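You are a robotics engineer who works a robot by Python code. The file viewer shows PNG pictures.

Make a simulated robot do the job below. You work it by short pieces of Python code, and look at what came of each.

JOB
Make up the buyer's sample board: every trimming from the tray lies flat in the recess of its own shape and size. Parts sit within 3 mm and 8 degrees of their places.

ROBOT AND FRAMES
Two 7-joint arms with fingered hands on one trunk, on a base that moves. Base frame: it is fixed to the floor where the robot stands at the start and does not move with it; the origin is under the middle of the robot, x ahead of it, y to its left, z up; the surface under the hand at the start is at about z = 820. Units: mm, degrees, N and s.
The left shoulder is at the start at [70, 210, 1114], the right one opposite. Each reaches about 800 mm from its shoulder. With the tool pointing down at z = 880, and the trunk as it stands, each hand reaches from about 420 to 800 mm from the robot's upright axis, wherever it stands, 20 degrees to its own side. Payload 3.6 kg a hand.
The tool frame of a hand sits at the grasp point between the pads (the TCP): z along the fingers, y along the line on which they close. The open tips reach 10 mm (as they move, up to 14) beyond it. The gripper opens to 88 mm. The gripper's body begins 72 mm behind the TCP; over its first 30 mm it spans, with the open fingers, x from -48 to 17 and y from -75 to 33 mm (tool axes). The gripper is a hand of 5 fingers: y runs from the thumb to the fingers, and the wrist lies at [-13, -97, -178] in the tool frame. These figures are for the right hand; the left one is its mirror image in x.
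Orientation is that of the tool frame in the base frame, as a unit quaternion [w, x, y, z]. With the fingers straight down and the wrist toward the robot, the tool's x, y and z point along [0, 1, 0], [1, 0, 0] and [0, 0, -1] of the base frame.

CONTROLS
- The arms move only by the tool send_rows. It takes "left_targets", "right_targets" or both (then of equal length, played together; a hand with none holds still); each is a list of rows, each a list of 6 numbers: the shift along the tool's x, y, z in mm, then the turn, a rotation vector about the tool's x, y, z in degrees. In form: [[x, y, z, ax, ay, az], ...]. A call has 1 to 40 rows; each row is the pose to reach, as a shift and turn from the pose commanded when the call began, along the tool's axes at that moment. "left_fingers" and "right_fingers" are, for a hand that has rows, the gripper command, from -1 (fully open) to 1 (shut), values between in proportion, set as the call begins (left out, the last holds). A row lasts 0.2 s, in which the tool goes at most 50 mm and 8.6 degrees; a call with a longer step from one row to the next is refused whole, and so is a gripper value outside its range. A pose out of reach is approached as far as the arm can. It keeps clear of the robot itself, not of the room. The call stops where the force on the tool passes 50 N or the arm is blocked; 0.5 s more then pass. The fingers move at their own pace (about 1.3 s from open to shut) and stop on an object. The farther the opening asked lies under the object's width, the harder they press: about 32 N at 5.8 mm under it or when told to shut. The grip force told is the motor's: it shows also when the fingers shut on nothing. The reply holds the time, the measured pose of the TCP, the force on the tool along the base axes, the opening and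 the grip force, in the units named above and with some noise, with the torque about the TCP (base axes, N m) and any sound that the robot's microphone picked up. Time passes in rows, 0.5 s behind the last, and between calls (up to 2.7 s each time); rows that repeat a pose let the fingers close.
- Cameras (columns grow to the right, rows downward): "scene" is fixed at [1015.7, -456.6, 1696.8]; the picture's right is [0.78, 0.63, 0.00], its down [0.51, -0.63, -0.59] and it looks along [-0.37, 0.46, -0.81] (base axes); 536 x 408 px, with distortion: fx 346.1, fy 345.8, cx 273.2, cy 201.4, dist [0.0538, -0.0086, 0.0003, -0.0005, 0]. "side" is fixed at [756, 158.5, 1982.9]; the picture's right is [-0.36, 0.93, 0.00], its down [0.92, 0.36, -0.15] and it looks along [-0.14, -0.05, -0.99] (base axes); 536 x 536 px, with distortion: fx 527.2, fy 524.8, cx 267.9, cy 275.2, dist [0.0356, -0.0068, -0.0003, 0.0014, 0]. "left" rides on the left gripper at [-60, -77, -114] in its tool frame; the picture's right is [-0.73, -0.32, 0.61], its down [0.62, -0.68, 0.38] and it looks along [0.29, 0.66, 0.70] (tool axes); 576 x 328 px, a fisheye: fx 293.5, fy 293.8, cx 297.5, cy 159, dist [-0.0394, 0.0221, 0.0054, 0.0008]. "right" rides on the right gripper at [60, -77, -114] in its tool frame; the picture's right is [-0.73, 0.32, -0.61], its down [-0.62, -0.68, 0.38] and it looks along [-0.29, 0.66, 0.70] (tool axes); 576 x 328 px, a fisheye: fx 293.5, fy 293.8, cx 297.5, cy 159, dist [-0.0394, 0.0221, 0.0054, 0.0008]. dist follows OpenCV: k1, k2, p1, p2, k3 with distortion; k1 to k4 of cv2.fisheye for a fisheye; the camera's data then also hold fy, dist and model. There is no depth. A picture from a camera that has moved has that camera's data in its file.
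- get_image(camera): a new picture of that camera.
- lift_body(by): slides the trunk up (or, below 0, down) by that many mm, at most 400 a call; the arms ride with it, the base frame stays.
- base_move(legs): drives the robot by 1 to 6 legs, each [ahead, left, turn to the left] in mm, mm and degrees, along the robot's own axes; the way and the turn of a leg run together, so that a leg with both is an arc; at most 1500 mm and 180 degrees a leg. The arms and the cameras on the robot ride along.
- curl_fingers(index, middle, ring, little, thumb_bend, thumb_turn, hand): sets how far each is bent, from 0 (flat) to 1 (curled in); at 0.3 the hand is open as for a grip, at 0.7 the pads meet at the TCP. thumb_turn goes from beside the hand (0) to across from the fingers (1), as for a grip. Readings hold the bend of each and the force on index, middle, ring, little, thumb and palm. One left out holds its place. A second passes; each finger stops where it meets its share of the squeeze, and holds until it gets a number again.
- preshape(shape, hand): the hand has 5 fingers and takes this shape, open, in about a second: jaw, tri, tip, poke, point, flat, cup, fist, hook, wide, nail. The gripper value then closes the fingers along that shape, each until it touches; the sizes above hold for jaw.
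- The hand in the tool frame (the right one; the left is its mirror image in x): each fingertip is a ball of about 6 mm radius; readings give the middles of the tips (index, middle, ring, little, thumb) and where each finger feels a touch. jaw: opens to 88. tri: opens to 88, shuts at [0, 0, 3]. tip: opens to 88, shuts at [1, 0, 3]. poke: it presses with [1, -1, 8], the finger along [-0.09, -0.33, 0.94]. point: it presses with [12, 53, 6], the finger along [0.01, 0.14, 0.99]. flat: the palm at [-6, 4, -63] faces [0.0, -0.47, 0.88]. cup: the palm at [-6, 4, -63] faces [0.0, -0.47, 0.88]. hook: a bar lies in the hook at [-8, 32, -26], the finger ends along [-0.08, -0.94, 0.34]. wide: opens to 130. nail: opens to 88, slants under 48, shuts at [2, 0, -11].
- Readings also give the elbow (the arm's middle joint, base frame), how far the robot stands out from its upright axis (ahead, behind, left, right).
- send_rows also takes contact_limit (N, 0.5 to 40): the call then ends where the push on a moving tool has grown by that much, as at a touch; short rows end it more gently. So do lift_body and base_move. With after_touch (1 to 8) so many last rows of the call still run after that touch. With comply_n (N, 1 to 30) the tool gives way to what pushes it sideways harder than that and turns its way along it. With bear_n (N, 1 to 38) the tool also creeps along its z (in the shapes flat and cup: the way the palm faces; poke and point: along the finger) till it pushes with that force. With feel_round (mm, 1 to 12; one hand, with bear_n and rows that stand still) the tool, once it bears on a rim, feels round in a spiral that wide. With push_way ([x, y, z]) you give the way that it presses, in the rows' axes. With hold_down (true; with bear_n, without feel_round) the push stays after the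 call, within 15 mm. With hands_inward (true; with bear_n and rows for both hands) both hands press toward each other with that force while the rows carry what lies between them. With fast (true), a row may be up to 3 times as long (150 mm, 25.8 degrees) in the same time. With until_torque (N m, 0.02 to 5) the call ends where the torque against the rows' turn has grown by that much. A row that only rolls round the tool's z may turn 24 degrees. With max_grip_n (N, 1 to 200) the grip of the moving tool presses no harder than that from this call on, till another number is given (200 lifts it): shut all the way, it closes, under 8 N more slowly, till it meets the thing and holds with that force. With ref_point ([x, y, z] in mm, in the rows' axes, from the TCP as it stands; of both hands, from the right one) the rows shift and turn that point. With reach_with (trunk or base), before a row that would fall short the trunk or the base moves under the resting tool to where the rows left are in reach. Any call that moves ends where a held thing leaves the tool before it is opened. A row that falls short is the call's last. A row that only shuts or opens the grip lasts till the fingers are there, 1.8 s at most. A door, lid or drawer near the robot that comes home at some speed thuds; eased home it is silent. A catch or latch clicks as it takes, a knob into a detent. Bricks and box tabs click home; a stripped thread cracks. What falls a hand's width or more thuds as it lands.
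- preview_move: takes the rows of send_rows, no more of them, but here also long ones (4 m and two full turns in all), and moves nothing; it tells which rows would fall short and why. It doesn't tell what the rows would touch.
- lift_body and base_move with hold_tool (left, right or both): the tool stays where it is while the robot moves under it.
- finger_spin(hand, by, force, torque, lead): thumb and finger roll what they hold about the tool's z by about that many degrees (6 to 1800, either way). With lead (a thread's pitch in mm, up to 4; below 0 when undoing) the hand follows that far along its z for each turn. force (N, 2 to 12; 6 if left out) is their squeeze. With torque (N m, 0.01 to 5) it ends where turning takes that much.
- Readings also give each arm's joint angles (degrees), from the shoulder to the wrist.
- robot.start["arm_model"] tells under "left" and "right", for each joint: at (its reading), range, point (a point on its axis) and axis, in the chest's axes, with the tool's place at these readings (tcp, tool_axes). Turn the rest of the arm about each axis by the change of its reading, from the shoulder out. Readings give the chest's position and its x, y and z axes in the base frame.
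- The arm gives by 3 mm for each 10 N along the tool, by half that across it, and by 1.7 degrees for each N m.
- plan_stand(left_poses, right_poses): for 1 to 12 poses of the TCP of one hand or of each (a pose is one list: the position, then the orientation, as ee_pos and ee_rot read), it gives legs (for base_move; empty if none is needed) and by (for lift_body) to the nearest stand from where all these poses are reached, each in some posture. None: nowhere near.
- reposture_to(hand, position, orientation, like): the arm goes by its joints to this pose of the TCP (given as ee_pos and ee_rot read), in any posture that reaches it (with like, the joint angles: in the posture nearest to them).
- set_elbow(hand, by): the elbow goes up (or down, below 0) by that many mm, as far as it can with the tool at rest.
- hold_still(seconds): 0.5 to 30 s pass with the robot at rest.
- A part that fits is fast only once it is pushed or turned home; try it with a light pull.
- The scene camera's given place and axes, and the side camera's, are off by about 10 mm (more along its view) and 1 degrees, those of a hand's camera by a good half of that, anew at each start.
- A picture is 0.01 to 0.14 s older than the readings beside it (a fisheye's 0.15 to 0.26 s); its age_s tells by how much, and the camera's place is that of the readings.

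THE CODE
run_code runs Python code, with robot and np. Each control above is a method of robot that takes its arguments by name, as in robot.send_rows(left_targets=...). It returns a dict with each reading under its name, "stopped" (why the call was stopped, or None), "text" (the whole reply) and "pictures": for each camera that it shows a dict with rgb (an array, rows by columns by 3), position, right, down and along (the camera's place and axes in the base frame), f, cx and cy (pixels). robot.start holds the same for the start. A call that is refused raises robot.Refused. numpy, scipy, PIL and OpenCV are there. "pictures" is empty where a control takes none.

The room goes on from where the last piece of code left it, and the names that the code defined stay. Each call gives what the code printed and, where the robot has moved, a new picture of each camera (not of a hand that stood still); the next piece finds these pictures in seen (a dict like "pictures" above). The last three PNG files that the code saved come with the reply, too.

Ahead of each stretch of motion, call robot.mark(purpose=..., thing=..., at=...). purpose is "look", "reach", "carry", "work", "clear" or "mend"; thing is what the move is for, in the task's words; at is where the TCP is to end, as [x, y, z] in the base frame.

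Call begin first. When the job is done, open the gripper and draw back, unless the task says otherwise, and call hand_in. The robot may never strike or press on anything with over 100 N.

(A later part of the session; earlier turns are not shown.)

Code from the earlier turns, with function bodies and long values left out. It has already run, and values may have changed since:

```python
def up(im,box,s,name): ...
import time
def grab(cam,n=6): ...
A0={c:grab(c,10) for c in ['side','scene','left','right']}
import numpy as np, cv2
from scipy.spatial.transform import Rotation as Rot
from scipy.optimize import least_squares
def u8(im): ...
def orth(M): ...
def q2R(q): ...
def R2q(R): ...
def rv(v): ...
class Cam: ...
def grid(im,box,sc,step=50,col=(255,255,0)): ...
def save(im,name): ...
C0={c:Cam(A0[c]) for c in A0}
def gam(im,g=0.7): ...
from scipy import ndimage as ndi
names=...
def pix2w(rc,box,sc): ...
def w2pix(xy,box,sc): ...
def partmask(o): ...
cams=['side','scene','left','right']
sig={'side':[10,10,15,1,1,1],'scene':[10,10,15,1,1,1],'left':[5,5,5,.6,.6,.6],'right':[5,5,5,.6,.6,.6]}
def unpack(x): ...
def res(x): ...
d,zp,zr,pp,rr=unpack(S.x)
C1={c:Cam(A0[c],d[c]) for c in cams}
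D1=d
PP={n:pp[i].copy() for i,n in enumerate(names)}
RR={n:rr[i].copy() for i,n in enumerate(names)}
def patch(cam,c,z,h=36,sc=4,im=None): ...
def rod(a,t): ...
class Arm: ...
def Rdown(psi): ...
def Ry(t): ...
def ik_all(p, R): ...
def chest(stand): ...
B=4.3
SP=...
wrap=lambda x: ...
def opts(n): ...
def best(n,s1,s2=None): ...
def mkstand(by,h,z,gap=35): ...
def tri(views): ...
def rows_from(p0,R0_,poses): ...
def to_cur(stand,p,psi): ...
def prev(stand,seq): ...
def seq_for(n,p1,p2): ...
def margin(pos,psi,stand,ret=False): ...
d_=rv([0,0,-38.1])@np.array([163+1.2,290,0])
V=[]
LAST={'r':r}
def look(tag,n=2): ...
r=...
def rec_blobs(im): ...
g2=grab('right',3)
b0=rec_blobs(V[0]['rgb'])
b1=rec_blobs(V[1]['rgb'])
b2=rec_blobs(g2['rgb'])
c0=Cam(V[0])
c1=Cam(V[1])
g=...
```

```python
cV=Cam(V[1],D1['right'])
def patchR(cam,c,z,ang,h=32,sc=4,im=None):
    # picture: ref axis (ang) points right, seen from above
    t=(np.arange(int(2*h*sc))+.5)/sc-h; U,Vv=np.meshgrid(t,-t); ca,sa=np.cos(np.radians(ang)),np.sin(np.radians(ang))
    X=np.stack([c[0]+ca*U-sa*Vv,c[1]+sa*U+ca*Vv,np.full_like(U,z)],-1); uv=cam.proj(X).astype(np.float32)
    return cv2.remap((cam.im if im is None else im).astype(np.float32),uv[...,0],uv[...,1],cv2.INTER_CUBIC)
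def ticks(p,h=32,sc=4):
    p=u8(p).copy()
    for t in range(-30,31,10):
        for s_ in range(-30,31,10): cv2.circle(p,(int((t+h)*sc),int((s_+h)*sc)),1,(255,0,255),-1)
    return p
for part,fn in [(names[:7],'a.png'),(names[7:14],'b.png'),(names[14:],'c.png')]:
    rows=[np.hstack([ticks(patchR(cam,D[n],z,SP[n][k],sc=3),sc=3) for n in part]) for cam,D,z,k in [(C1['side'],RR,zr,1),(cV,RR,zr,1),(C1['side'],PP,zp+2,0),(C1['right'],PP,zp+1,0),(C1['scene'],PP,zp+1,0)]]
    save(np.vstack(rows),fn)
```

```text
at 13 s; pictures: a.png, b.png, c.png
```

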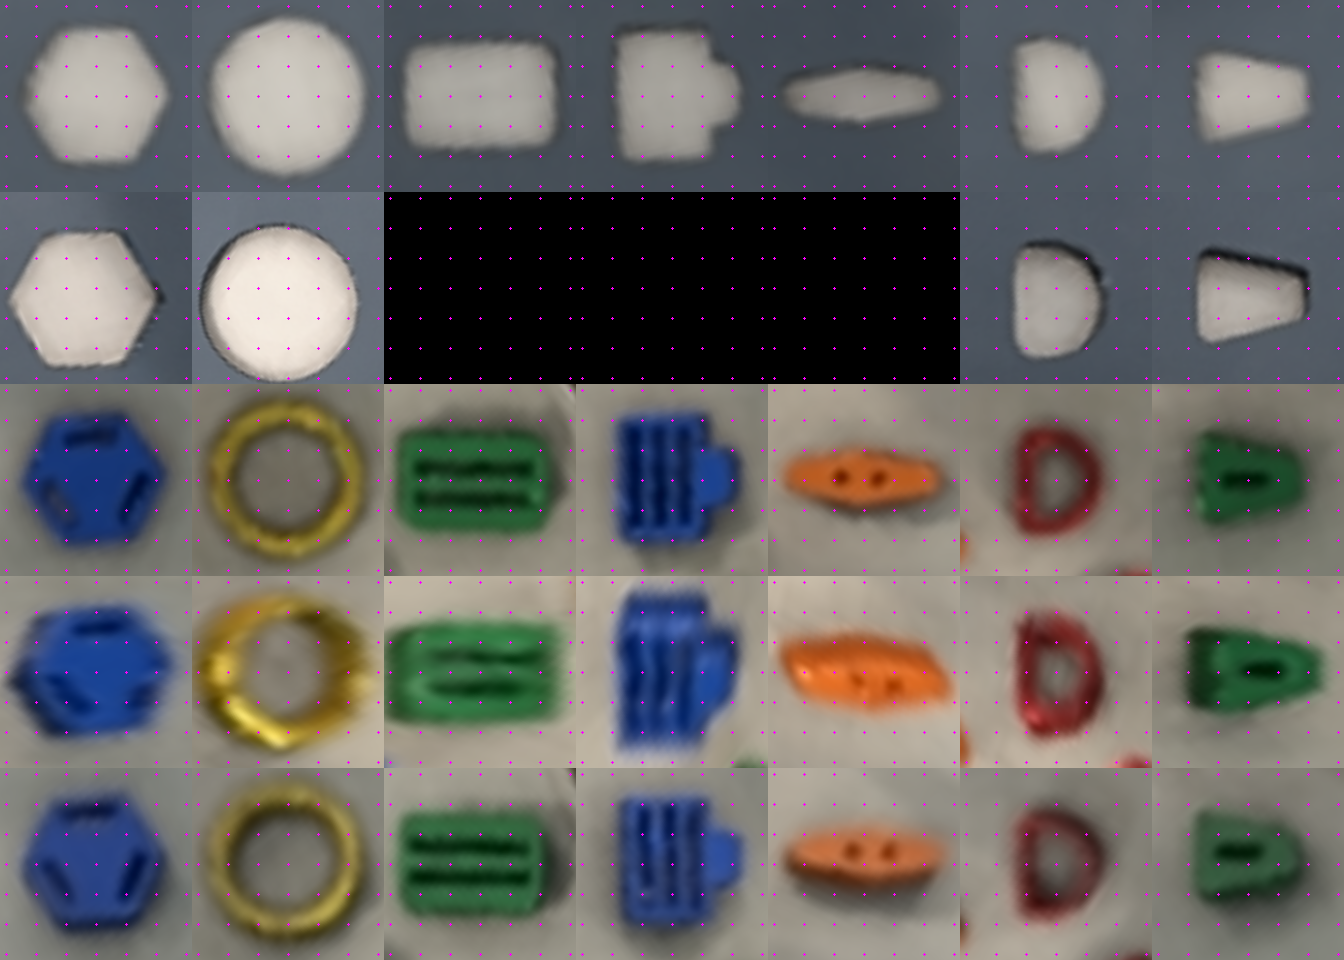

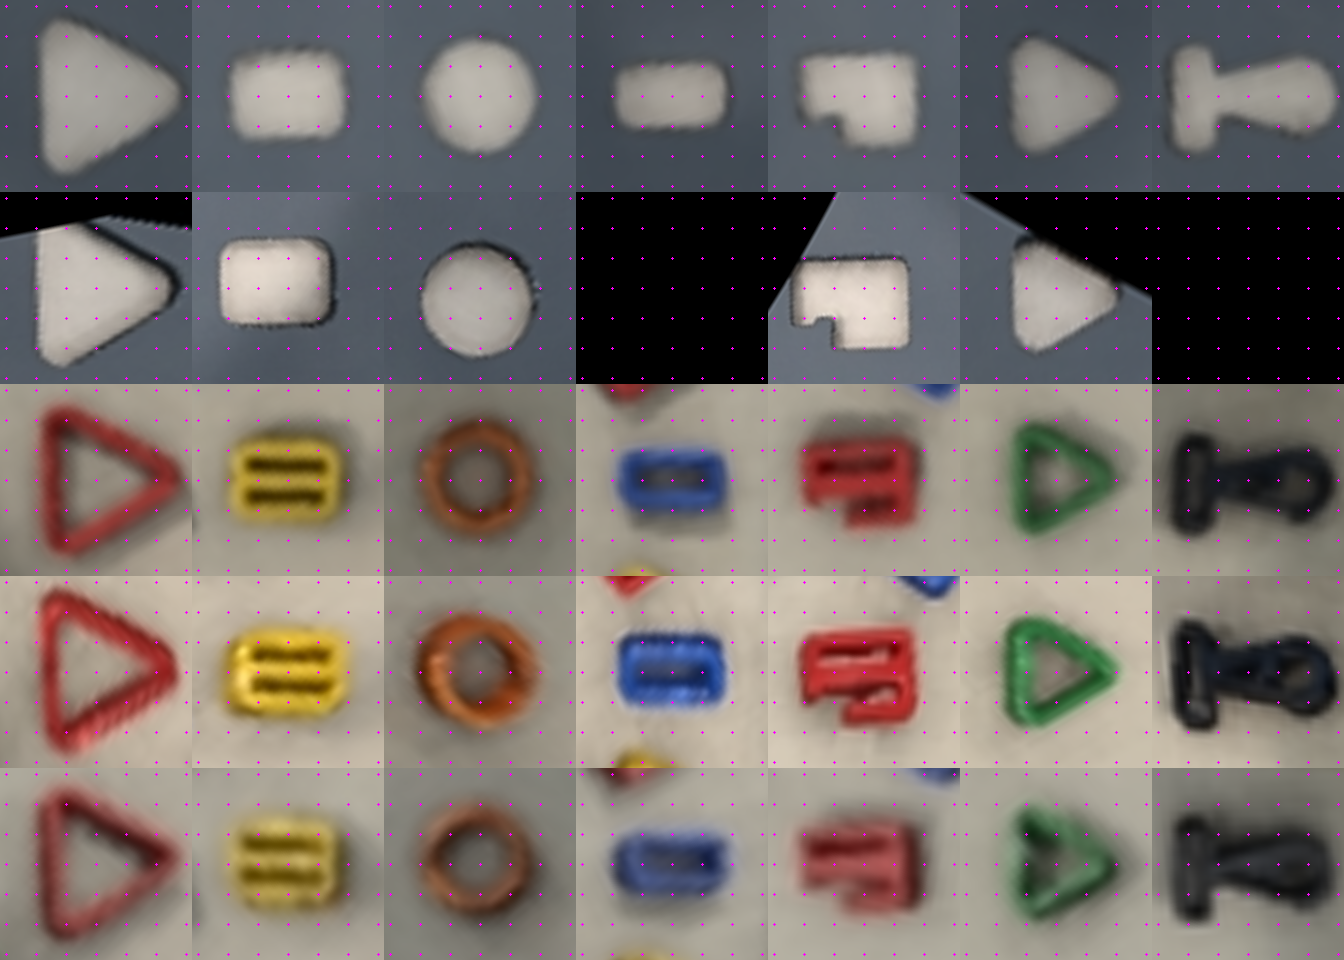

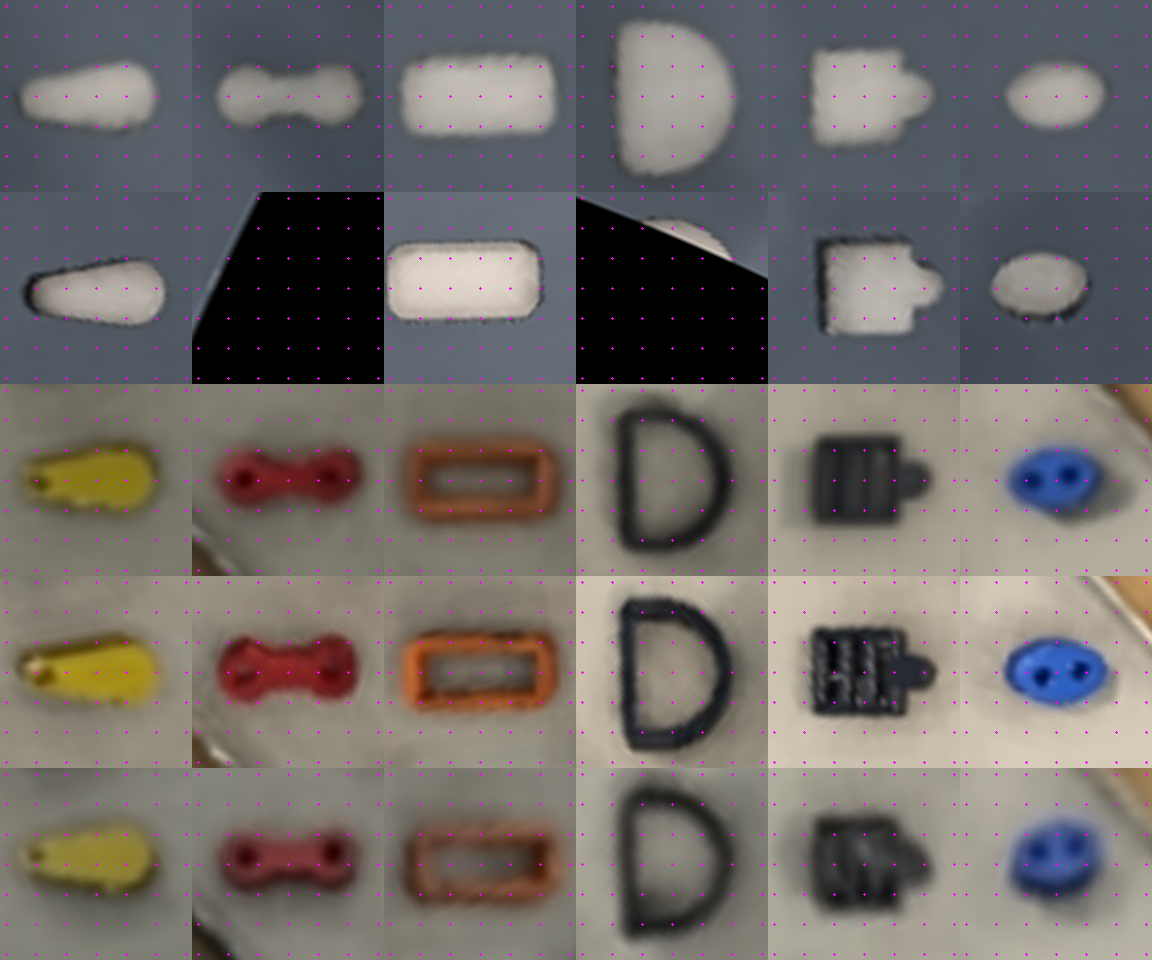

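```python
lib2=r'''
from scipy import ndimage as ndi
ANG=np.radians(np.arange(0,360,.5)); UU=np.c_[np.cos(ANG),np.sin(ANG)]
def hc(cs,U): cs=np.array(cs,float); return (U@cs[:,:2].T+cs[:,2]).max(1)
def hbox(x0,x1,y0,y1,r,U): return hc([(x0+r,y0+r,r),(x1-r,y0+r,r),(x1-r,y1-r,r),(x0+r,y1-r,r)],U)
def hpoly(k,A,r,U):
    R=(A-r)/np.cos(np.pi/k); return hc([(R*np.cos(2*np.pi*i/k),R*np.sin(2*np.pi*i/k),r) for i in range(k)],U)
def hD(p,U,xl):
    xr,w,a,r=p; h=np.where(U[:,0]>=0,(xr-a)*U[:,0]+np.hypot(a*U[:,0],w*U[:,1]),-99)
    return np.maximum(h,hc([(xl+r,w-r,r),(xl+r,r-w,r)],U))
def htrap(x0,x1,w0,w1,r0,r1,U): return hc([(x0+r0,w0-r0,r0),(x0+r0,r0-w0,r0),(x1-r1,w1-r1,r1),(x1-r1,r1-w1,r1)],U)
rect=lambda p,U:[hbox(-p[0],p[0],-p[1],p[1],p[2],U)]
def ladder(xl): return lambda p,U:[hbox(xl,p[0],-p[1],p[1],p[2],U),htrap(0,p[3],p[4],p[4],1,p[5],U)]
SH={'hex':(lambda p,U:[hpoly(6,p[0],p[1],U)],[22.6,2]),
'ringL':(lambda p,U:[np.full(len(U),p[0])],[26.3]),'ringS':(lambda p,U:[np.full(len(U),p[0])],[19]),
'sliderL':(rect,[25.3,17.5,5]),'sliderS':(rect,[19,14.5,5.5]),'loopB':(rect,[18.5,10.8,6]),'rectO':(rect,[25.5,13,6]),
'ladderB':(ladder(-18),[12.5,21.5,2,23,11,8]),'ladderK':(ladder(-17),[12.7,15.7,2,23,7.5,6.5]),
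'toggle':(lambda p,U:[hc([(p[0]-p[1],p[4],p[1]),(p[1]-p[0],p[4],p[1]),(p[0]-p[1],-p[4],p[1]),(p[1]-p[0],-p[4],p[1]),(p[3],0,p[2]),(-p[3],0,p[2])],U)],[26.3,4,9.2,1.5,1]),
'dS':(lambda p,U:[hD(p,U,-14)],[15.5,19,19,4]),'dL':(lambda p,U:[hD(p,U,-17.7)],[20.7,25.5,25.5,4]),
'trap':(lambda p,U:[htrap(-16.7,p[0],p[1],p[2],p[3],p[4],U)],[20.3,14.7,8.5,2,3]),
'triL':(lambda p,U:[hpoly(3,p[0],p[1],U)],[18,6]),'triS':(lambda p,U:[hpoly(3,p[0],p[1],U)],[14.8,6]),
'ghook':(lambda p,U:[hbox(-19,p[0],p[1],14.3,p[4],U),hbox(p[2],p[0],p[3],14.3,p[4],U)],[19,-7,-6,-16.5,2]),
'snap':(lambda p,U:[hbox(-25,p[0],-p[1],p[1],p[2],U),hc([(-12,0,p[3]),(p[4]-p[5],0,p[5])],U)],[-11,17.5,6,5.5,30,12.5]),
'pull':(lambda p,U:[htrap(-25,p[0],p[1],p[2],p[3],p[4],U)],[20.5,6,11,4.5,9]),
'bone':(lambda p,U:[hc([(p[0]-p[1],0,p[1])],U),hc([(p[1]-p[0],0,p[1])],U),hbox(-14,14,-p[2],p[2],1,U)],[24.3,10,6.3]),
'oval':(lambda p,U:[np.hypot(p[0]*U[:,0],p[1]*U[:,1])],[16.3,11])}
WIRE={'ringL','ringS','dS','dL','triL','triS','rectO'}
def sdf(n,p,x,jac=False):
    Hs=SH[n][0](p,UU); Dm=x@UU.T; best=None
    ds=[];js=[]
    for h in Hs:
        t=Dm-h; j=t.argmax(1); ds.append(t[np.arange(len(x)),j]); js.append(j)
    ds=np.array(ds); k=ds.argmin(0); ii=np.arange(len(x)); d=ds[k,ii]; j=np.array(js)[k,ii]; nn=UU[j]
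    if not jac: return d,nn
    h0=np.array(SH[n][0](p,nn))[k,ii]; J=np.zeros((len(x),len(p)))
    for a in range(len(p)):
        q=np.array(p,float); q[a]+=1e-3; J[:,a]=-(np.array(SH[n][0](q,nn))[k,ii]-h0)/1e-3
    return d,nn,J
_cc={}
def contour(n,p,off=0,step=1.5):
    key=(n,tuple(np.round(p,1)),round(off,1),step)
    if key in _cc: return _cc[key]
    pts=[]
    for h in SH[n][0](p,UU):
        h=h+off; h2=np.roll(h,-1); U2=np.roll(UU,-1,0); det=UU[:,0]*U2[:,1]-UU[:,1]*U2[:,0]
        P=np.c_[(h*U2[:,1]-h2*UU[:,1])/det,(UU[:,0]*h2-U2[:,0]*h)/det]; P=np.vstack([P,P[:1]])
        s=np.r_[0,np.cumsum(np.linalg.norm(np.diff(P,axis=0),axis=1))]; t=np.linspace(0,s[-1],int(s[-1]/step),endpoint=False)
        pts.append(np.c_[np.interp(t,s,P[:,0]),np.interp(t,s,P[:,1])])
    P=np.vstack(pts); d,nn=sdf(n,p,P); ok=np.abs(d-off)<0.15
    d2,_=sdf(n,p,P+nn*1.5); ok&=d2>off+1.3
    _cc[key]=(P[ok],nn[ok]); return _cc[key]
def r2(a): c,s=np.cos(np.radians(a)),np.sin(np.radians(a)); return np.array([[c,-s],[s,c]])
def sil(cam,kind,n,p,pose,z0,H,c=0,e=0,step=1.5):
    # outline seen by cam: 3D points, normals, height fraction, inset
    P,N=contour(n,p,-c,step); R=r2(pose[2]); P=P@R.T+pose[:2]; N=N@R.T
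    d=np.c_[P,np.full(len(P),z0)]-cam.p; nd=(N*d[:,:2]).sum(1)/-d[:,2]; far=nd>0
    if kind=='r':
        fr=np.where(far,-1.,0); z=z0+fr*H; ins=np.zeros(len(P)); dz=np.zeros(len(P))
    else:
        ph=np.arctan(nd); fr=far*1.; dz=np.where(far,-e,e)+e*np.sin(ph); z=z0+fr*H+dz; ins=e*(1-np.cos(ph))
    X=np.c_[P-N*ins[:,None],z]
    # drop points hidden by the thing itself
    ok=np.ones(len(P),bool)
    for zz in ([z0,z0-H] if kind=='r' else [z0+e,z0+H/2,z0+H-e]):
        Y=cam.p+(X-cam.p)*((zz-cam.p[2])/(z-cam.p[2]))[:,None]; dd,_=sdf(n,p,(Y[:,:2]-pose[:2])@R)
        ok&=(dd<0.2) if kind=='r' else (dd+c>-0.2)
    return X[ok],N[ok],fr[ok],dz[ok],ins[ok]
def samp(im,uv): return cv2.remap(im,uv[...,0].astype(np.float32),uv[...,1].astype(np.float32),cv2.INTER_CUBIC,borderMode=cv2.BORDER_REPLICATE)
COL={'hex':'b','ladderB':'b','loopB':'b','oval':'b','ringL':'y','sliderS':'y','pull':'y','sliderL':'g','trap':'g','triS':'g','toggle':'o','ringS':'o','rectO':'o','dS':'r','triL':'r','ghook':'r','bone':'r','snap':'k','dL':'k','ladderK':'k'}
CW={'b':(1,0,-.25),'y':(-.25,0,1),'g':(1,-.25,0),'o':(-.25,0,1),'r':(-.25,1,0),'k':(.33,.34,.33)}
def edges(cam,X,N,kind,n,rad,mask=None,w=None,thr=6):
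    uv=cam.proj(X); T3=np.c_[-N[:,1],N[:,0],np.zeros(len(N))]; N3=np.c_[N,np.zeros(len(N))]
    t=cam.proj(X+.1*T3)-uv; t/=np.linalg.norm(t,axis=1)[:,None]; nv=(cam.proj(X+.1*N3)-uv)/.1
    m=np.c_[t[:,1],-t[:,0]]; s=(m*nv).sum(1); m*=np.sign(s)[:,None]; s=np.abs(s)
    Hh,Ww=cam.im.shape[:2]; ok=(uv[:,0]>4)&(uv[:,0]<Ww-5)&(uv[:,1]>4)&(uv[:,1]<Hh-5)
    if mask is not None: ok&=~mask[np.clip(uv[:,1].round().astype(int),0,Hh-1),np.clip(uv[:,0].round().astype(int),0,Ww-1)]
    if w is None: w=(-1,0,0) if kind=='r' else CW[COL[n]]
    ch=(cam.im.astype(np.float32)@np.array(w,np.float32)); st=np.arange(-rad-1,rad+1.01,.25)
    pr=sum(samp(ch,uv[:,None]+m[:,None]*st[None,:,None]+t[:,None]*k) for k in(-.6,0,.6))/3
    g=ndi.gaussian_filter1d(pr,2,axis=1,order=1,mode='nearest')*4
    gw=g*np.exp(-.5*(st/(rad*1.2))**2); j=gw[:,4:-4].argmax(1)+4; ii=np.arange(len(uv))
    for _ in range(3): j=np.clip(j+(g[ii,np.minimum(j+1,len(st)-1)]>g[ii,j])-1*(g[ii,j-1]>g[ii,j]),3,len(st)-4)
    ok&=(j>3)&(j<len(st)-4)&(g[ii,j]>thr)
    den=g[ii,j-1]-2*g[ii,j]+g[ii,j+1]; o=st[j]+.25*np.clip(.5*(g[ii,j-1]-g[ii,j+1])/np.where(den<0,den,-1),-1,1)
    return ok,uv+m*o[:,None],s,g[ii,j]
def erad(n,H): return H/2 if n in WIRE else min(1.,H/2)
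class Sys:
    def __init__(s,X,free):
        s.X=X; s.ix={}; k=0
        for f in free: s.ix[f]=np.arange(k,k+len(X[f])); k+=len(X[f])
        s.H=np.eye(k)*1e-6; s.g=np.zeros(k)
    def add(s,r,Js,w):
        ks=[k for k in Js if k in s.ix]
        if not ks: return
        J=np.hstack([np.asarray(Js[k],float).reshape(len(r),-1) for k in ks]); ix=np.concatenate([s.ix[k] for k in ks]); Jw=J*w[:,None]
        s.H[np.ix_(ix,ix)]+=Jw.T@J; s.g[ix]+=Jw.T@r
    def prior(s,k,mu,sd):
        n=len(s.X[k]); s.add(s.X[k]-mu,{k:np.eye(n)},np.ones(n)/np.array(sd,float)**2)
    def solve(s):
        s.C=np.linalg.inv(s.H); d=-s.C@s.g
        for k,i in s.ix.items(): s.X[k]=s.X[k]+d[i]
        return d
    def sd(s,k): return np.sqrt(np.diag(s.C)[s.ix[k]])
def objp(X,kind,n):
    if kind=='r': return 'r:'+n,'zb',X['zb'][0],X['D'][0],0,0
    H,c=X['h:'+n]; return 'p:'+n,'zt',X['zt'][0],H,c,erad(n,H)
def vcam(X,v): return Cam(v,X['v:'+v['id']])
def collect(X,v,rad):
    cam=vcam(X,v); O=[]
    for kind,n in v['objs']:
        pk,zk,z0,H,c,e=objp(X,kind,n); C3=np.array([*X[pk][:2],z0]); dist=np.linalg.norm(C3-cam.p); u=cam.proj(C3)
        if not(-60<u[0]<cam.im.shape[1]+60 and -60<u[1]<cam.im.shape[0]+60): continue
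        P,N,fr,dz,ins=sil(cam,kind,n,X['s:'+n],X[pk],z0,H,c,e,step=1.5 if dist<450 else 2.5)
        if len(P)<3: continue
        ok,uv,s,g=edges(cam,P,N,kind,n,rad,v.get('mask'))
        if ok.sum()>=6: O.append((kind,n,uv[ok],fr[ok],dz[ok],ins[ok],s[ok]))
    return O
def addview(S,v,O,sc=.4,sig=.5):
    X=S.X; vk='v:'+v['id']; cam=vcam(X,v); cs=[Cam(v,X[vk]+np.eye(6)[i]*.01) for i in range(6)]; allr=[]
    for kind,n,uv,fr,dz,ins,s in O:
        pk,zk,z0,H,c,e=objp(X,kind,n); z=z0+fr*H+dz; dc=cam.ray(uv)@cam.R
        def hit(cm): d=dc@cm.R.T; return (cm.p+d*((z-cm.p[2])/d[:,2])[:,None])[:,:2],d
        Y,d=hit(cam); R=r2(X[pk][2]); L=(Y-X[pk][:2])@R; f,nl,Jp=sdf(n,X['s:'+n],L,True); nw=nl@R.T
        ek='eb:'+v['cam']; sg=-1 if kind=='r' else 1
        r=f+c+ins+sg*X[ek][0]/s; jz=(nw*d[:,:2]).sum(1)/d[:,2]
        Js={vk:np.stack([((hit(cm)[0]-Y)*nw).sum(1)/.01 for cm in cs],1),'s:'+n:Jp,zk:jz,ek:sg/s,
            pk:np.c_[-nw,np.radians(1)*(nl[:,0]*L[:,1]-nl[:,1]*L[:,0])]}
        if kind=='r': Js['D']=jz*fr
        else: Js['h:'+n]=np.c_[jz*(fr+(dz/H if n in WIRE else 0))+(ins/H if n in WIRE else 0),np.ones(len(r))]
        rp=r*s; w=(s/sig)**2/(1+(rp/sc)**2)*(1 if kind=='r' else .6)*v.get('w',1); S.add(r,Js,w); allr.append(rp)
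    return np.concatenate(allr) if allr else np.zeros(0)
'''
open('lib2.py','w').write(lib2); exec(lib2)
def handmask(tips=None,he=None):
    m=np.zeros((328,576),np.uint8)
    cv2.fillPoly(m,[np.array([(576,100),(420,85),(385,85),(335,108),(300,135),(305,165),(320,205),(315,228),(290,248),(255,268),(240,300),(255,320),(300,312),(350,278),(425,240),(470,328),(576,328)])],1)
    cv2.fillPoly(m,[np.array([(0,0),(34,0),(0,55)]),np.array([(0,270),(0,328),(30,328)])],1)
    return m>0
X={'he':D1['right'].copy(),'zb':np.array([zr+1]),'D':np.array([2.5]),'zt':np.array([zp-3]),'c':np.array([1.]),'B':np.array([B])}
for n in names:
    X['s:'+n]=np.array(SH[n][1],float); X['r:'+n]=np.array([*RR[n],SP[n][1]]); X['p:'+n]=np.array([*PP[n][:2],SP[n][0]]); X['h:'+n]=np.array([6.,1.])
VS=[]
allobj=[(k,n) for k in 'rp' for n in names]
for c in cams:
    v=dict(A0[c]); v['id']=c+'0'; v['cam']=c; v['objs']=allobj; X['v:'+v['id']]=D1[c].copy(); X['eb:'+c]=np.zeros(1)
    if c=='right': v['mask']=handmask()
    if c=='left': v['mask']=np.roll(handmask()[:,::-1],20,1); v['objs']=[o for o in allobj if o not in [('r',k) for k in ('trap','bone','loopB','toggle','ladderB','snap','triS','ladderK')]]
    VS.append(v)
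v=dict(V[1]); v['id']='nail_open'; v['cam']='right'; v['objs']=allobj; v['mask']=handmask(); X['v:nail_open']=D1['right'].copy(); VS.append(v)
# rough start for the new view from the recess middles
cV=vcam(X,v); pairs=[]
for u in b1:
    w_=cV.hit(u,827)[:2]; n=min(names,key=lambda n:np.linalg.norm(RR[n]-w_))
    if np.linalg.norm(RR[n]-w_)<10 and u[1]>20 and u[0]>20: pairs.append((n,u))
s_=least_squares(lambda d:np.r_[np.concatenate([Cam(v,d).proj([*RR[n],zr])-u for n,u in pairs])/.5,(d-D1['right'])/[5,5,5,.5,.5,.5]],D1['right']); X['v:nail_open']=s_.x; print(len(pairs),s_.x)
def BA(VS,its=((2.5,1.),(2,.6),(1.5,.4),(1.5,.3)),verbose=True):
    for rad,sc_ in its:
        OO=[collect(X,v,rad) for v in VS]
        for it in range(2):
            S=Sys(X,[k for k in X if not k.startswith('v:') or k[2:] in [v['id'] for v in VS]])
            rs=[addview(S,v,O,sc_) for v,O in zip(VS,OO)]
            for v in VS:
                k='v:'+v['id']
                if v['cam']=='right': S.add(X[k]-X['he'],{k:np.eye(6),'he':-np.eye(6)},1/np.array([1,1,1,.15,.15,.15])**2)
                else: S.prior(k,0,sig[v['cam']])
            S.prior('he',0,sig['right']); S.prior('D',2.5,1); S.prior('c',1,.5)
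            for c in cams: S.prior('eb:'+c,0,.2)
            for n in names:
                S.prior('s:'+n,np.array(SH[n][1]),1.2); S.prior('h:'+n,np.array([6,1]),[3,2])
                S.add(X['h:'+n][1:]-X['c'],{'h:'+n:[[0,1]],'c':[[-1]]},np.array([1/.2**2]))
                S.add(X['r:'+n][2:]-X['B']-(SP[n][1]-B),{'r:'+n:[[0,0,1]],'B':[[-1]]},np.array([1/SB**2]))
                S.prior('p:'+n,X['p:'+n],[5,5,5])
            S.solve()
    if verbose:
        print([(v['id'],len(r),round(1.48*np.median(np.abs(r)),2)) for v,r in zip(VS,rs) if len(r)])
        for k in ['he','zb','D','zt','c','B']+['eb:'+c for c in cams]: print(k,X[k],S.sd(k),end='; ')
        print()
    return S
SB=2.
t=time.time(); S=BA(VS); print(time.time()-t)
for n in names: print('%8s'%n,X['r:'+n],X['r:'+n][2]-SP[n][1]+B,X['p:'+n],X['h:'+n],X['s:'+n])
```

```text
11 [-5.47 -5.45 -2.68 -0.61  0.17  0.18]
[('side0', 2015, np.float64(0.17)), ('scene0', 2006, np.float64(0.17)), ('left0', 877, np.float64(0.15)), ('right0', 1148, np.float64(0.21)), ('nail_open', 1273, np.float64(0.14))]
he [-2.72 -2.65 -2.95 -0.76  0.08  0.29] [2.32 1.78 2.51 0.14 0.13 0.16]; zb [834.56] [3.54]; D [2.06] [0.17]; zt [822.7] [3.55]; c [0.36] [0.13]; B [5.59] [0.53]; eb:side [-0.1] [0.03]; eb:scene [-0.06] [0.03]; eb:left [-0.03] [0.04]; eb:right [-0.13] [0.05]; 
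5.9790825843811035
     hex [821.28 225.57  35.54] 5.536867739555457 [978.35 -13.66   9.27] [5.6  0.58] [21.53  3.6 ]
   ringL [685.85 212.09   1.28] 5.577883540629521 [ 958.09 -113.01    0.35] [ 5.33 -0.36] [25.25]
 sliderL [662.17 450.79  95.46] 5.456817031806028 [1015.07 -193.35  -17.13] [6.96 0.46] [24.71 16.74  7.47]
 ladderB [720.22 536.75   5.63] 5.633083269645852 [ 953.23 -221.65   93.24] [7.71 0.56] [11.53 21.09  4.   21.54 10.47  8.21]
  toggle [789.87 543.57   5.53] 5.5264945529551115 [883.46 -47.05  62.54] [9.54 0.31] [25.1   4.65  8.84  1.45  0.97]
      dS [880.56 311.65   4.75] 4.7483090821708736 [ 882.81 -106.31 -112.17] [6.99 0.3 ] [14.94 18.21 18.26  6.98]
    trap [804.5  384.57   5.69] 5.692090899073575 [ 859.79 -162.32   -0.51] [9.7  0.47] [18.57 14.45  8.83  4.13  4.6 ]
    triL [734.89 457.9   65.61] 5.6100479677710124 [ 824.08 -106.34   81.99] [6.18 0.22] [17.93  8.27]
 sliderS [745.78 298.47  95.3 ] 5.3018351599155435 [818.1  -13.42 -12.27] [5.19 0.17] [18.28 13.89  7.41]
   ringS [813.4  305.14   1.27] 5.573711705407285 [ 812.89 -235.97    0.05] [6.49 0.08] [18.21]
   loopB [857.49 550.35  96.03] 6.0323347640625995 [767.6  -14.01 102.18] [5.86 0.54] [17.9  10.29  7.16]
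   ghook [678.25 292.32   5.64] 5.636540682927261 [724.67 -34.27 -37.26] [5.73 0.53] [ 18.53  -6.35  -5.89 -15.25   4.34]
    triS [794.32 463.8    5.36] 5.364659904233017 [ 741.87 -122.38    1.7 ] [4.64 0.23] [14.1   8.02]
    snap [654.7  532.08 -84.27] 5.733445451686893 [ 726.79 -207.21 -143.09] [7.03 0.56] [-10.92  16.98   6.32   5.5   28.75  12.07]
    pull [738.16 375.11 -84.48] 5.517529006063898 [ 745.77 -256.28   17.31] [4.75 0.26] [19.42  5.78 11.12  5.1  11.02]
    bone [865.03 470.71  95.25] 5.247974931201401 [ 678.04 -279.31   56.57] [6.38 0.55] [23.44  9.44  6.28]
   rectO [753.57 218.83  95.51] 5.506259804628971 [ 653.71 -209.07  115.63] [6.05 0.01] [24.85 12.63  7.62]
      dL [669.96 372.44 -84.46] 5.535125670310566 [ 663.02 -143.68 -101.88] [6.75 0.36] [20.21 24.83 25.23  6.16]
 ladderK [872.77 394.1  -84.38] 5.619394035166496 [ 636.22  -86.02 -158.27] [7.2  0.68] [12.48 15.11  3.56 22.32  7.63  7.34]
    oval [888.82 232.24  96.87] 6.873360475235546 [643.   -18.57  62.67] [8.76 0.61] [15.56 10.61]
at 13 s; pictures: none, as the robot has not moved
```

```python
SB=.15
lib3=r'''
MOUNT=np.array([60,-77,-114.])
def smooth(N): t=np.arange(1,N+1)/N; return t*t*(3-2*t)
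def yaw_of(R): return np.degrees(np.arctan2(R[1,1],R[0,1]))
def path(p0,R0_,p1,R1,via=None,vmax=44,wmax=7.8,nmin=2):
    pts=[p0]+[np.array(v,float) for v in (via or [])]+[p1]
    def bez(t):
        P=[np.outer(np.ones_like(t),q) for q in pts]
        while len(P)>1: P=[P[i]*(1-t)[:,None]+P[i+1]*t[:,None] for i in range(len(P)-1)]
        return P[0]
    tt=np.linspace(0,1,200); B_=bez(tt); s=np.r_[0,np.cumsum(np.linalg.norm(np.diff(B_,axis=0),axis=1))]+tt*1e-6
    w=Rot.from_matrix(R0_.T@R1).as_rotvec(degrees=True)
    for N in range(nmin,41):
        k=min(3,N/2); vel=np.minimum(1,np.minimum(np.arange(N)+.7,N-np.arange(N)-.5)/k); u=np.cumsum(vel)/vel.sum(); du=np.diff(np.r_[0,u]).max()
        if du*s[-1]<=vmax and du*np.linalg.norm(w)<=wmax: break
    P=bez(np.interp(u*s[-1],s,tt))
    return [(P[i],R0_@rv(w*u[i])) for i in range(N)]
def send(poses,fingers=None,**kw):
    rows=rows_from(CMD['p'],CMD['R'],poses); a=dict(right_targets=rows,**kw)
    if fingers is not None: a['right_fingers']=float(fingers)
    r=robot.send_rows(**a); LAST['r']=r; CMD['p'],CMD['R']=np.array(poses[-1][0],float),poses[-1][1]
    LOG.append((a,{k:v for k,v in r.items() if k!='pictures'})); return r
def brief(r):
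    print('t',r['time_s'],'stop',r['stopped'],'pos',r['right_ee_pos'],'yaw %.1f'%yaw_of(q2R(r['right_ee_rot'])),'F',r['right_contact_force'],'w',r['right_grip_width'],'g',r['right_grip_force'],'ff',r['right_finger forces'],'tips',r['right_fingertips'][0],r['right_fingertips'][4],'q',np.round(r['right_joint angles']))
    std=('stopped','text','time_s','pictures','trunk travel left (down, up)','robot x, y, heading','stands out','chest position','chest axes')
    ks=['ee_pos','ee_rot','contact_force','moment','grip_width','grip_force','shape','bend','finger forces','fingertips','joint angles','elbow']
    for k,v in r.items():
        if k not in std and k not in [h+'_'+x for h in('left','right') for x in ks]: print('   ',k,':',v)
def gval(w): return float(np.clip(1-2*w/88,-1,1))
def pv(poses): return robot.preview_move(right_targets=rows_from(CMD['p'],CMD['R'],poses))['text'].split('\n')[0]
def mark(purpose,thing,at): robot.mark(purpose=purpose,thing=thing,at=[float(v) for v in at])
'''
open('lib3.py','w').write(lib3); exec(lib3)
LOG=[]
CMD={'p':np.array([773.5,119,994.5]),'R':Rdown(15.55)}
TH={'hex':'blue hexagon plate','ringL':'large yellow ring','sliderL':'green slider','ladderB':'blue ladder buckle','toggle':'orange toggle','dS':'small red D-ring','trap':'green cord end','triL':'red triangle ring','sliderS':'yellow slider','ringS':'small orange ring','loopB':'blue loop','ghook':'red G-hook','triS':'green triangle ring','snap':'black snap hook','pull':'yellow zip pull','bone':'red link','rectO':'orange rectangle ring','dL':'black D-ring','ladderK':'black ladder buckle','oval':'blue oval cord stop'}
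n='loopB'; tgt=np.array([*X['p:'+n][:2],X['zt'][0]+35]); psi=X['p:'+n][2]-90
ps=path(CMD['p'],CMD['R'],tgt,Rdown(psi),via=[[*tgt[:2],950]],vmax=35); print(len(ps),pv(ps))
mark('reach',TH[n],tgt)
r=send(ps,gval(30)); brief(r)
g=look('loopB_h',2)
up(gam(g['rgb']),(100,60,460,328),3.5,'a.png')
```

```text
9 every row is in reach
t 15.1 stop None pos [767.1, -13.5, 858.1] yaw 12.2 F [1.0, 0.0, -0.9] w 29.6 g 0.1 ff [0.0, 0.1, 0.0, 0.0, 0.1, 0.0] tips [0.9, 20.8, -10.7] [1.0, -20.6, -12.2] q [ 48. 118. -91. 106.  73. -13.  35.]
    right joints allow a turn about the tool's z of : [0.0, 0.0]
at 15 s; pictures: scene, right, side, a.png
```

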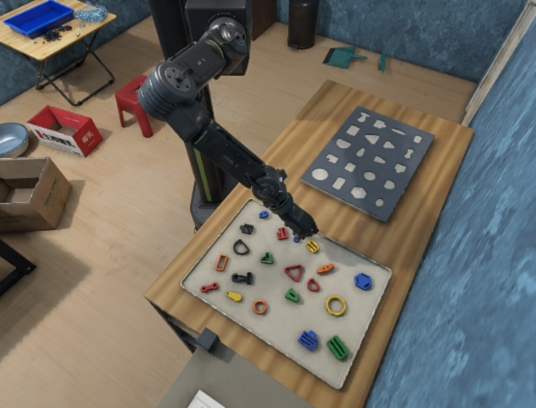

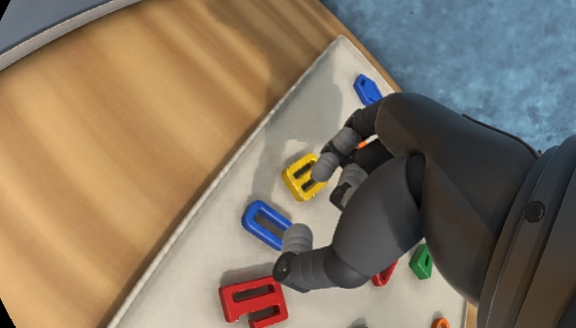

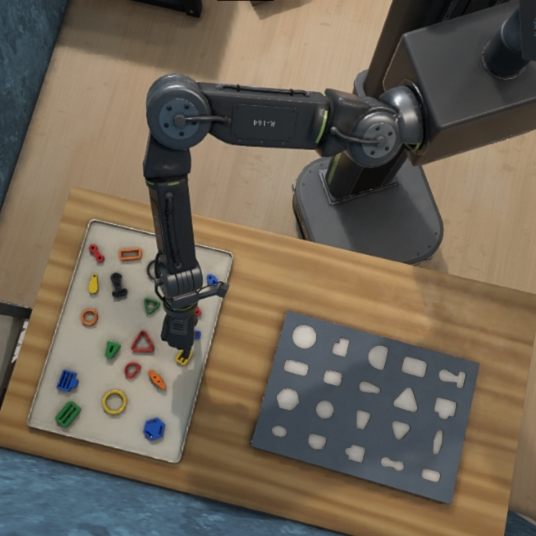

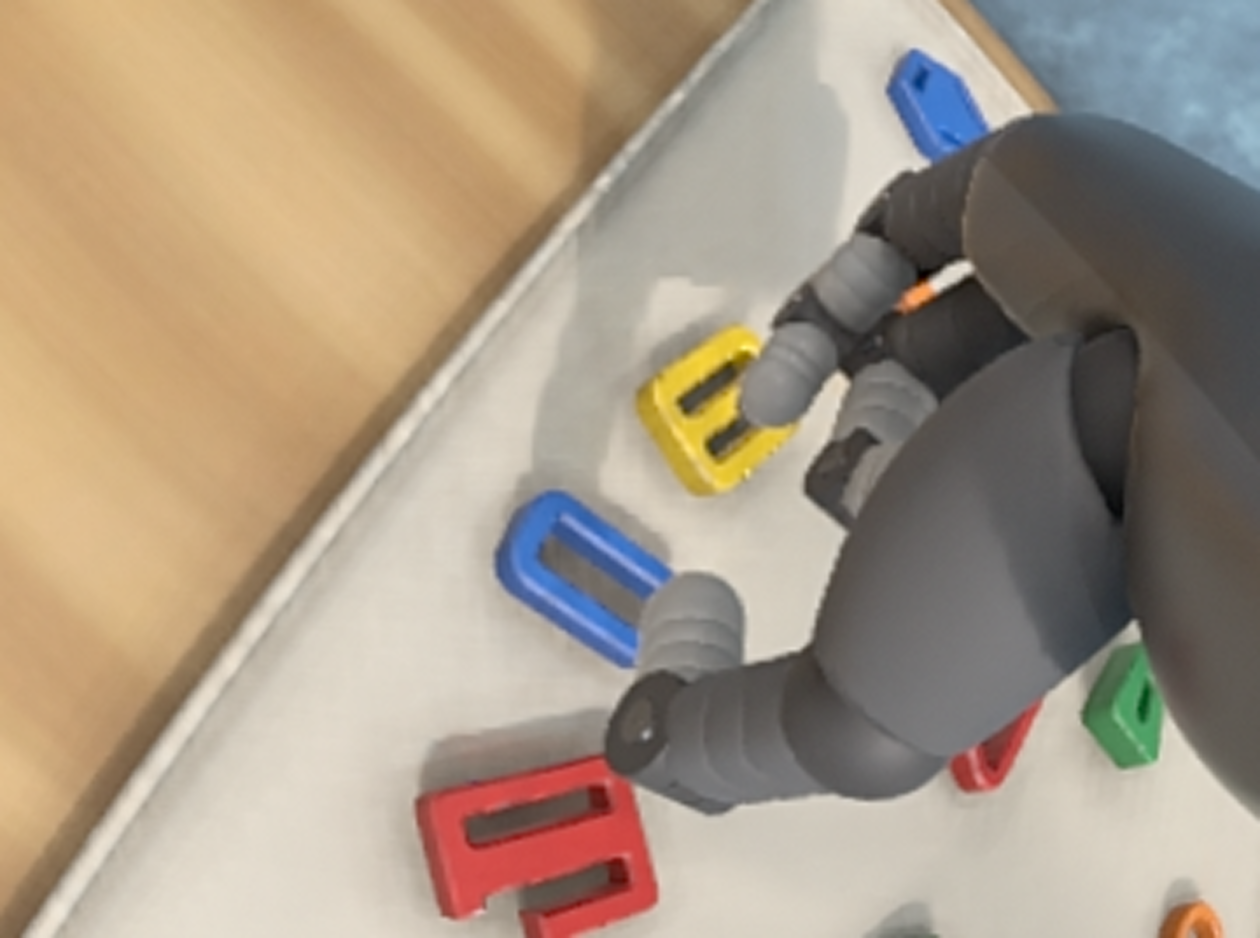

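```python
lib4=r'''
RM=orth(np.array([[-0.73,0.32,-0.61],[-0.62,-0.68,0.38],[-0.29,0.66,0.70]]).T)
def camtool():
    p=dict(V[0]); p.update(position=MOUNT,right=RM[:,0],down=RM[:,1],along=RM[:,2]); return Cam(p,X['he'])
def toolpose(cam):
    ct=camtool(); R=cam.R@ct.R.T; return cam.p-R@ct.p,R
def handmask2(tips,grow=0):
    ct=camtool(); m=np.zeros((328,576),np.uint8); I=lambda u:(int(round(u[0])),int(round(u[1])))
    cv2.fillPoly(m,[np.array([(576,100),(420,85),(385,87),(352,107),(338,135),(338,160),(326,195),(330,215),(326,243),(305,246),(280,252),(272,275),(300,297),(360,292),(425,240),(470,328),(576,328)])],1)
    cv2.fillPoly(m,[np.array([(0,0),(34,0),(0,55)]),np.array([(0,270),(0,328),(30,328)])],1)
    ui=ct.proj(tips[0]); ut=ct.proj(tips[4])
    cv2.line(m,I(ui),(358,122),1,28+2*grow); cv2.line(m,I(ut),(287,266),1,34+2*grow); cv2.line(m,I(ut),(300,262),1,30+2*grow)
    cv2.line(m,I(ui),(332,152),1,26+2*grow)
    return m>0
def mkview(g,objs):
    v=dict(g); v['id']=g['tag']; v['cam']='right'; v['objs']=list(objs); v['mask']=handmask2(g['read']['right_fingertips']); X['v:'+v['id']]=X['he'].copy(); return v
def locate(v,its=((7,3),(5,2),(3,1),(2,.5),(1.5,.35)),sd=(1,1,1,.15,.15,.15)):
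    k='v:'+v['id']
    for rad,sc_ in its:
        O=collect(X,v,rad)
        for it in range(2):
            S=Sys(X,[k]); rs=addview(S,v,O,sc_,sig=max(.6,sc_)); S.prior(k,X['he'],sd); S.solve()
    return len(rs),round(1.48*np.median(np.abs(rs)),2) if len(rs) else None
def overlay(v,box,s,extra=None,mask=False,g=.8):
    cam=vcam(X,v); x0,y0,x1,y1=box; im=cv2.resize(gam(v['rgb'],g)[y0:y1,x0:x1],None,fx=s,fy=s,interpolation=cv2.INTER_CUBIC)
    def dots(uv,col):
        for u in (uv-[x0-.5,y0-.5])*s-.5: 
            if np.abs(u).max()<5000: cv2.circle(im,(int(round(u[0])),int(round(u[1]))),1,col,-1)
    for kind,n in v['objs']:
        pk,zk,z0,H,c,e=objp(X,kind,n); dots(cam.proj(sil(cam,kind,n,X['s:'+n],X[pk],z0,H,c,e)[0]),(255,0,255) if kind=='p' else (0,200,0))
    if v['cam']=='right':
        ct=camtool()
        for i in (0,4):
            t=np.array(v['read']['right_fingertips'][i]); d=t-ct.p; d/=np.linalg.norm(d); a=np.cross(d,[0,0,1]); a/=np.linalg.norm(a); b=np.cross(d,a); an=np.linspace(0,6.28,30)[:,None]
            dots(ct.proj(t+6*(np.cos(an)*a+np.sin(an)*b)),(0,255,255))
    if mask:
        mm=cv2.resize(v['mask'][y0:y1,x0:x1].astype(np.uint8),None,fx=s,fy=s,interpolation=cv2.INTER_NEAREST); im[cv2.morphologyEx(mm,cv2.MORPH_GRADIENT,np.ones((2,2),np.uint8))>0]=(255,255,0)
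    for uv,col in (extra or []): dots(uv,col)
    return im
'''
open('lib4.py','w').write(lib4); exec(lib4)
# the mount's axes, more exactly, from the readings so far
RMs=[q2R(g['read']['right_ee_rot']).T@Cam(g).R for g in V]+[q2R(robot.start['right_ee_rot']).T@C0['right'].R]
print([Rot.from_matrix(RM.T@m).as_rotvec(degrees=True) for m in RMs])
print([q2R(g['read']['right_ee_rot']).T@(g['position']-np.array(g['read']['right_ee_pos'])) for g in V])
RM=orth(np.mean(RMs,0))
INTRAY=list(names); PLACED=[]
def objs_now(excl=()): return [('p',n) for n in INTRAY if n not in excl]+[('r',n) for n in names if n not in PLACED and n not in excl]
v=mkview(V[-1],objs_now()); print(locate(v,sd=(2,2,2,.2,.2,.2)),X['v:'+v['id']]); VS.append(v)
S=BA(VS)
print(toolpose(vcam(X,v)),X['p:loopB'],X['h:loopB'],X['s:loopB'],[X['h:'+n] for n in ('ghook','sliderS')])
save(overlay(v,(190,60,450,328),4,mask=True),'a.png')
```

```text
[array([ 0.05,  0.03, -0.15]), array([-0.03, -0.03, -0.14]), array([-0.12, -0.03, -0.13]), array([-0.03, -0.11, -0.24])]
[array([  60.51,  -79.14, -114.73]), array([  58.66,  -76.82, -112.88]), array([  58.87,  -77.29, -112.72])]
(323, np.float64(0.52)) [-4.05 -2.79 -0.72 -0.75  0.38  0.32]
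[('side0', 2005, np.float64(0.17)), ('scene0', 1993, np.float64(0.17)), ('left0', 877, np.float64(0.16)), ('right0', 1181, np.float64(0.21)), ('nail_open', 1266, np.float64(0.14)), ('loopB_h', 324, np.float64(0.2))]
he [-3.91 -2.28 -4.05 -0.74  0.14  0.36] [2.28 1.73 2.48 0.13 0.11 0.14]; zb [835.85] [3.48]; D [2.15] [0.17]; zt [823.59] [3.49]; c [0.42] [0.12]; B [5.5] [0.22]; eb:side [-0.1] [0.03]; eb:scene [-0.05] [0.02]; eb:left [-0.] [0.04]; eb:right [-0.11] [0.04]; 
(array([767.35, -14.62, 856.54]), array([[-0.21,  0.98,  0.  ],
       [ 0.98,  0.21,  0.01],
       [ 0.  ,  0.  , -1.  ]])) [765.54 -13.04 101.95] [6.39 0.57] [17.95 10.23  7.  ] [array([6.62, 0.7 ]), array([5.93, 0.35])]
at 15 s; pictures: a.png
```

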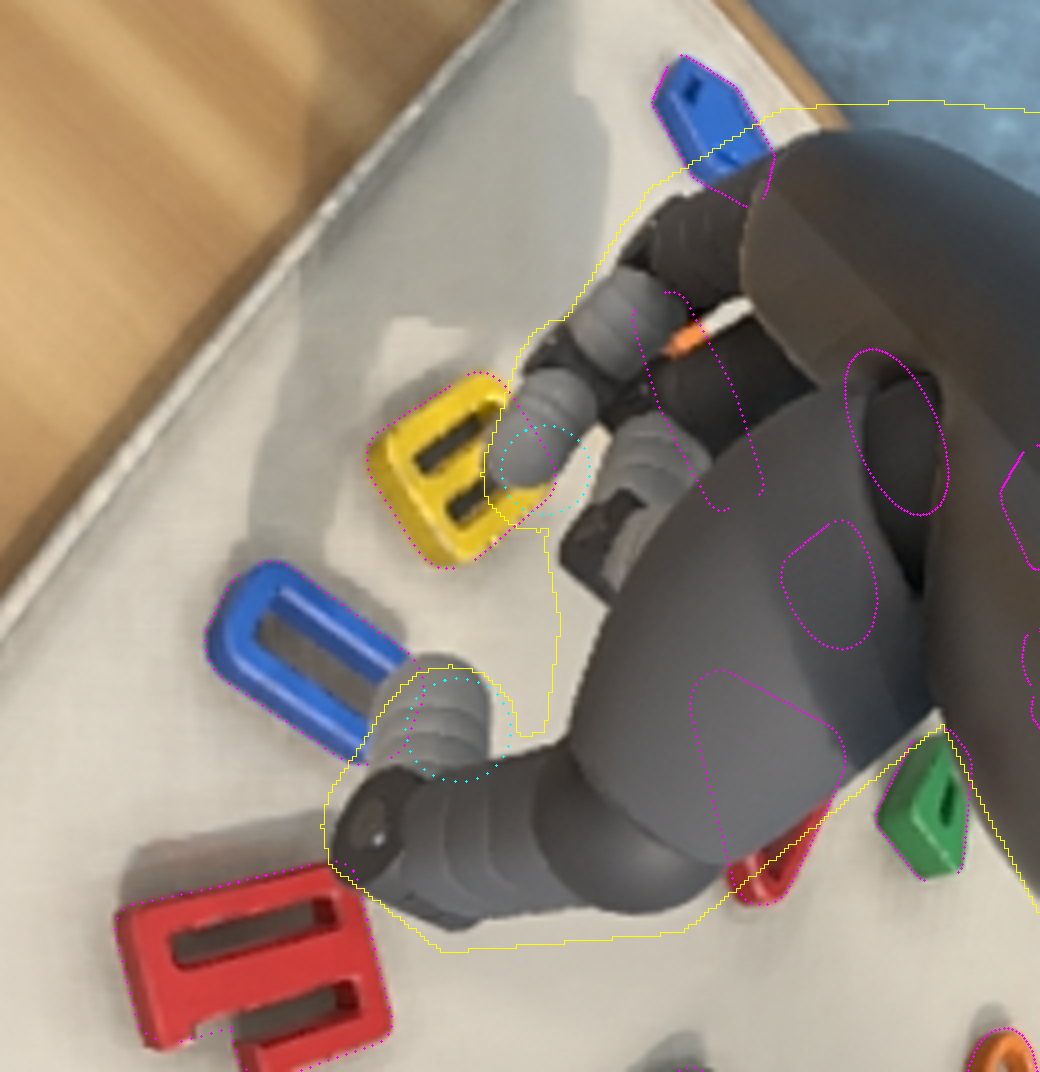

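```python
TIPOBS=[([0.9,20.8,-10.7],(320.3,171.3)),([1.0,-20.6,-12.2],(298.8,236.5)),([0.3,48.4,1.5],(319.5,145.5)),([0.3,-50.4,0.3],(257.8,299.5))]
ZOBS=[]  # (view id, 'zt' or 'zb', tool-frame point that touches)
def extra_terms(S):
    he=X['he'].copy()
    def f(): ct=camtool(); return np.concatenate([ct.proj(t)-u for t,u in TIPOBS])
    r0=f(); J=np.zeros((len(r0),6))
    for i in range(6): X['he']=he+np.eye(6)[i]*.01; J[:,i]=(f()-r0)/.01
    X['he']=he; S.add(r0,{'he':J},np.ones(len(r0))/1.5**2)
    for vid,zk,pt in ZOBS:
        v=[v for v in VS if v['id']==vid]
        if not v or 'v:'+vid not in S.ix: continue
        v=v[0]
        def h(): p,R=toolpose(vcam(X,v)); return (p+R@pt)[2]-6-X[zk][0]
        r1=h(); Js={zk:[[-1]]}
        for k in ('he','v:'+vid):
            b=X[k].copy(); j=[]
            for i in range(6): X[k]=b+np.eye(6)[i]*.01; j.append((h()-r1)/.01)
            X[k]=b; Js[k]=[j]
        S.add(np.array([r1]),Js,np.array([1/.7**2]))
    return r0
def BA(VS,its=((2,.6),(1.5,.4),(1.5,.3)),verbose=True):
    ids=[v['id'] for v in VS]
    for rad,sc_ in its:
        OO=[collect(X,v,rad) for v in VS]
        for it in range(2):
            S=Sys(X,[k for k in X if not k.startswith('v:') or k[2:] in ids])
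            rs=[addview(S,v,O,sc_) for v,O in zip(VS,OO)]
            for v in VS:
                k='v:'+v['id']
                if v['cam']=='right': S.add(X[k]-X['he'],{k:np.eye(6),'he':-np.eye(6)},1/np.array([1,1,1,.15,.15,.15])**2*v.get('pw',1))
                else: S.prior(k,0,sig[v['cam']])
            S.prior('he',0,sig['right']); S.prior('D',2.5,1); S.prior('c',1,.5); tr=extra_terms(S)
            for c in cams: S.prior('eb:'+c,0,.2)
            for n in names:
                S.prior('s:'+n,np.array(SH[n][1]),1.2); S.prior('h:'+n,np.array([6,1]),[3,2])
                S.add(X['h:'+n][1:]-X['c'],{'h:'+n:[[0,1]],'c':[[-1]]},np.array([1/.2**2]))
                S.add(X['r:'+n][2:]-X['B']-(SP[n][1]-B),{'r:'+n:[[0,0,1]],'B':[[-1]]},np.array([1/SB**2]))
                S.prior('p:'+n,X['p:'+n],[5,5,5])
            S.solve()
    if verbose:
        print([(v['id'],len(r),float(round(1.48*np.median(np.abs(r)),2))) for v,r in zip(VS,rs) if len(r)][-6:])
        for k in ['he','zb','D','zt','c','B','eb:right']: print(k,X[k],S.sd(k),end='; ')
        print('tips',tr.round(1))
    return S
S=BA(VS)
for v_ in VS:
    if v_['cam']=='right': print(v_['id'],X['v:'+v_['id']]-X['he'])
print(toolpose(vcam(X,v))[0],X['p:loopB'],X['h:loopB'],X['s:loopB'])
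v['mask']=handmask2(v['read']['right_fingertips'])
VS[4]['read']=dict(VS[4]['read']); VS[4]['read']['right_fingertips']=[[0.3,48.4,1.5]]*4+[[0.3,-50.4,0.3]]
save(np.hstack([overlay(v,(230,120,370,328),4.5),overlay(VS[4],(230,120,370,328),4.5)]),'a.png')
```

```text
[('side0', 2006, 0.17), ('scene0', 1996, 0.17), ('left0', 878, 0.15), ('right0', 1182, 0.21), ('nail_open', 1268, 0.13), ('loopB_h', 324, 0.19)]
he [-0.87  0.86 -0.64 -0.81  0.19  0.43] [0.44 0.59 1.22 0.13 0.11 0.14]; zb [833.74] [1.32]; D [2.15] [0.17]; zt [821.49] [1.33]; c [0.41] [0.12]; B [5.37] [0.22]; eb:right [-0.11] [0.04]; tips [ 0.3  0.  -1.5  0.7  0.5  1.   1.6 -1.5]
right0 [-0.29 -0.06 -0.25 -0.05 -0.04  0.11]
nail_open [ 0.16 -0.12 -0.67 -0.01 -0.08 -0.13]
loopB_h [-0.46 -0.04  0.32  0.03  0.1   0.05]
[767.09 -14.63 856.42] [767.46 -18.14 101.83] [6.38 0.56] [17.97 10.25  7.01]
at 15 s; pictures: a.png
```

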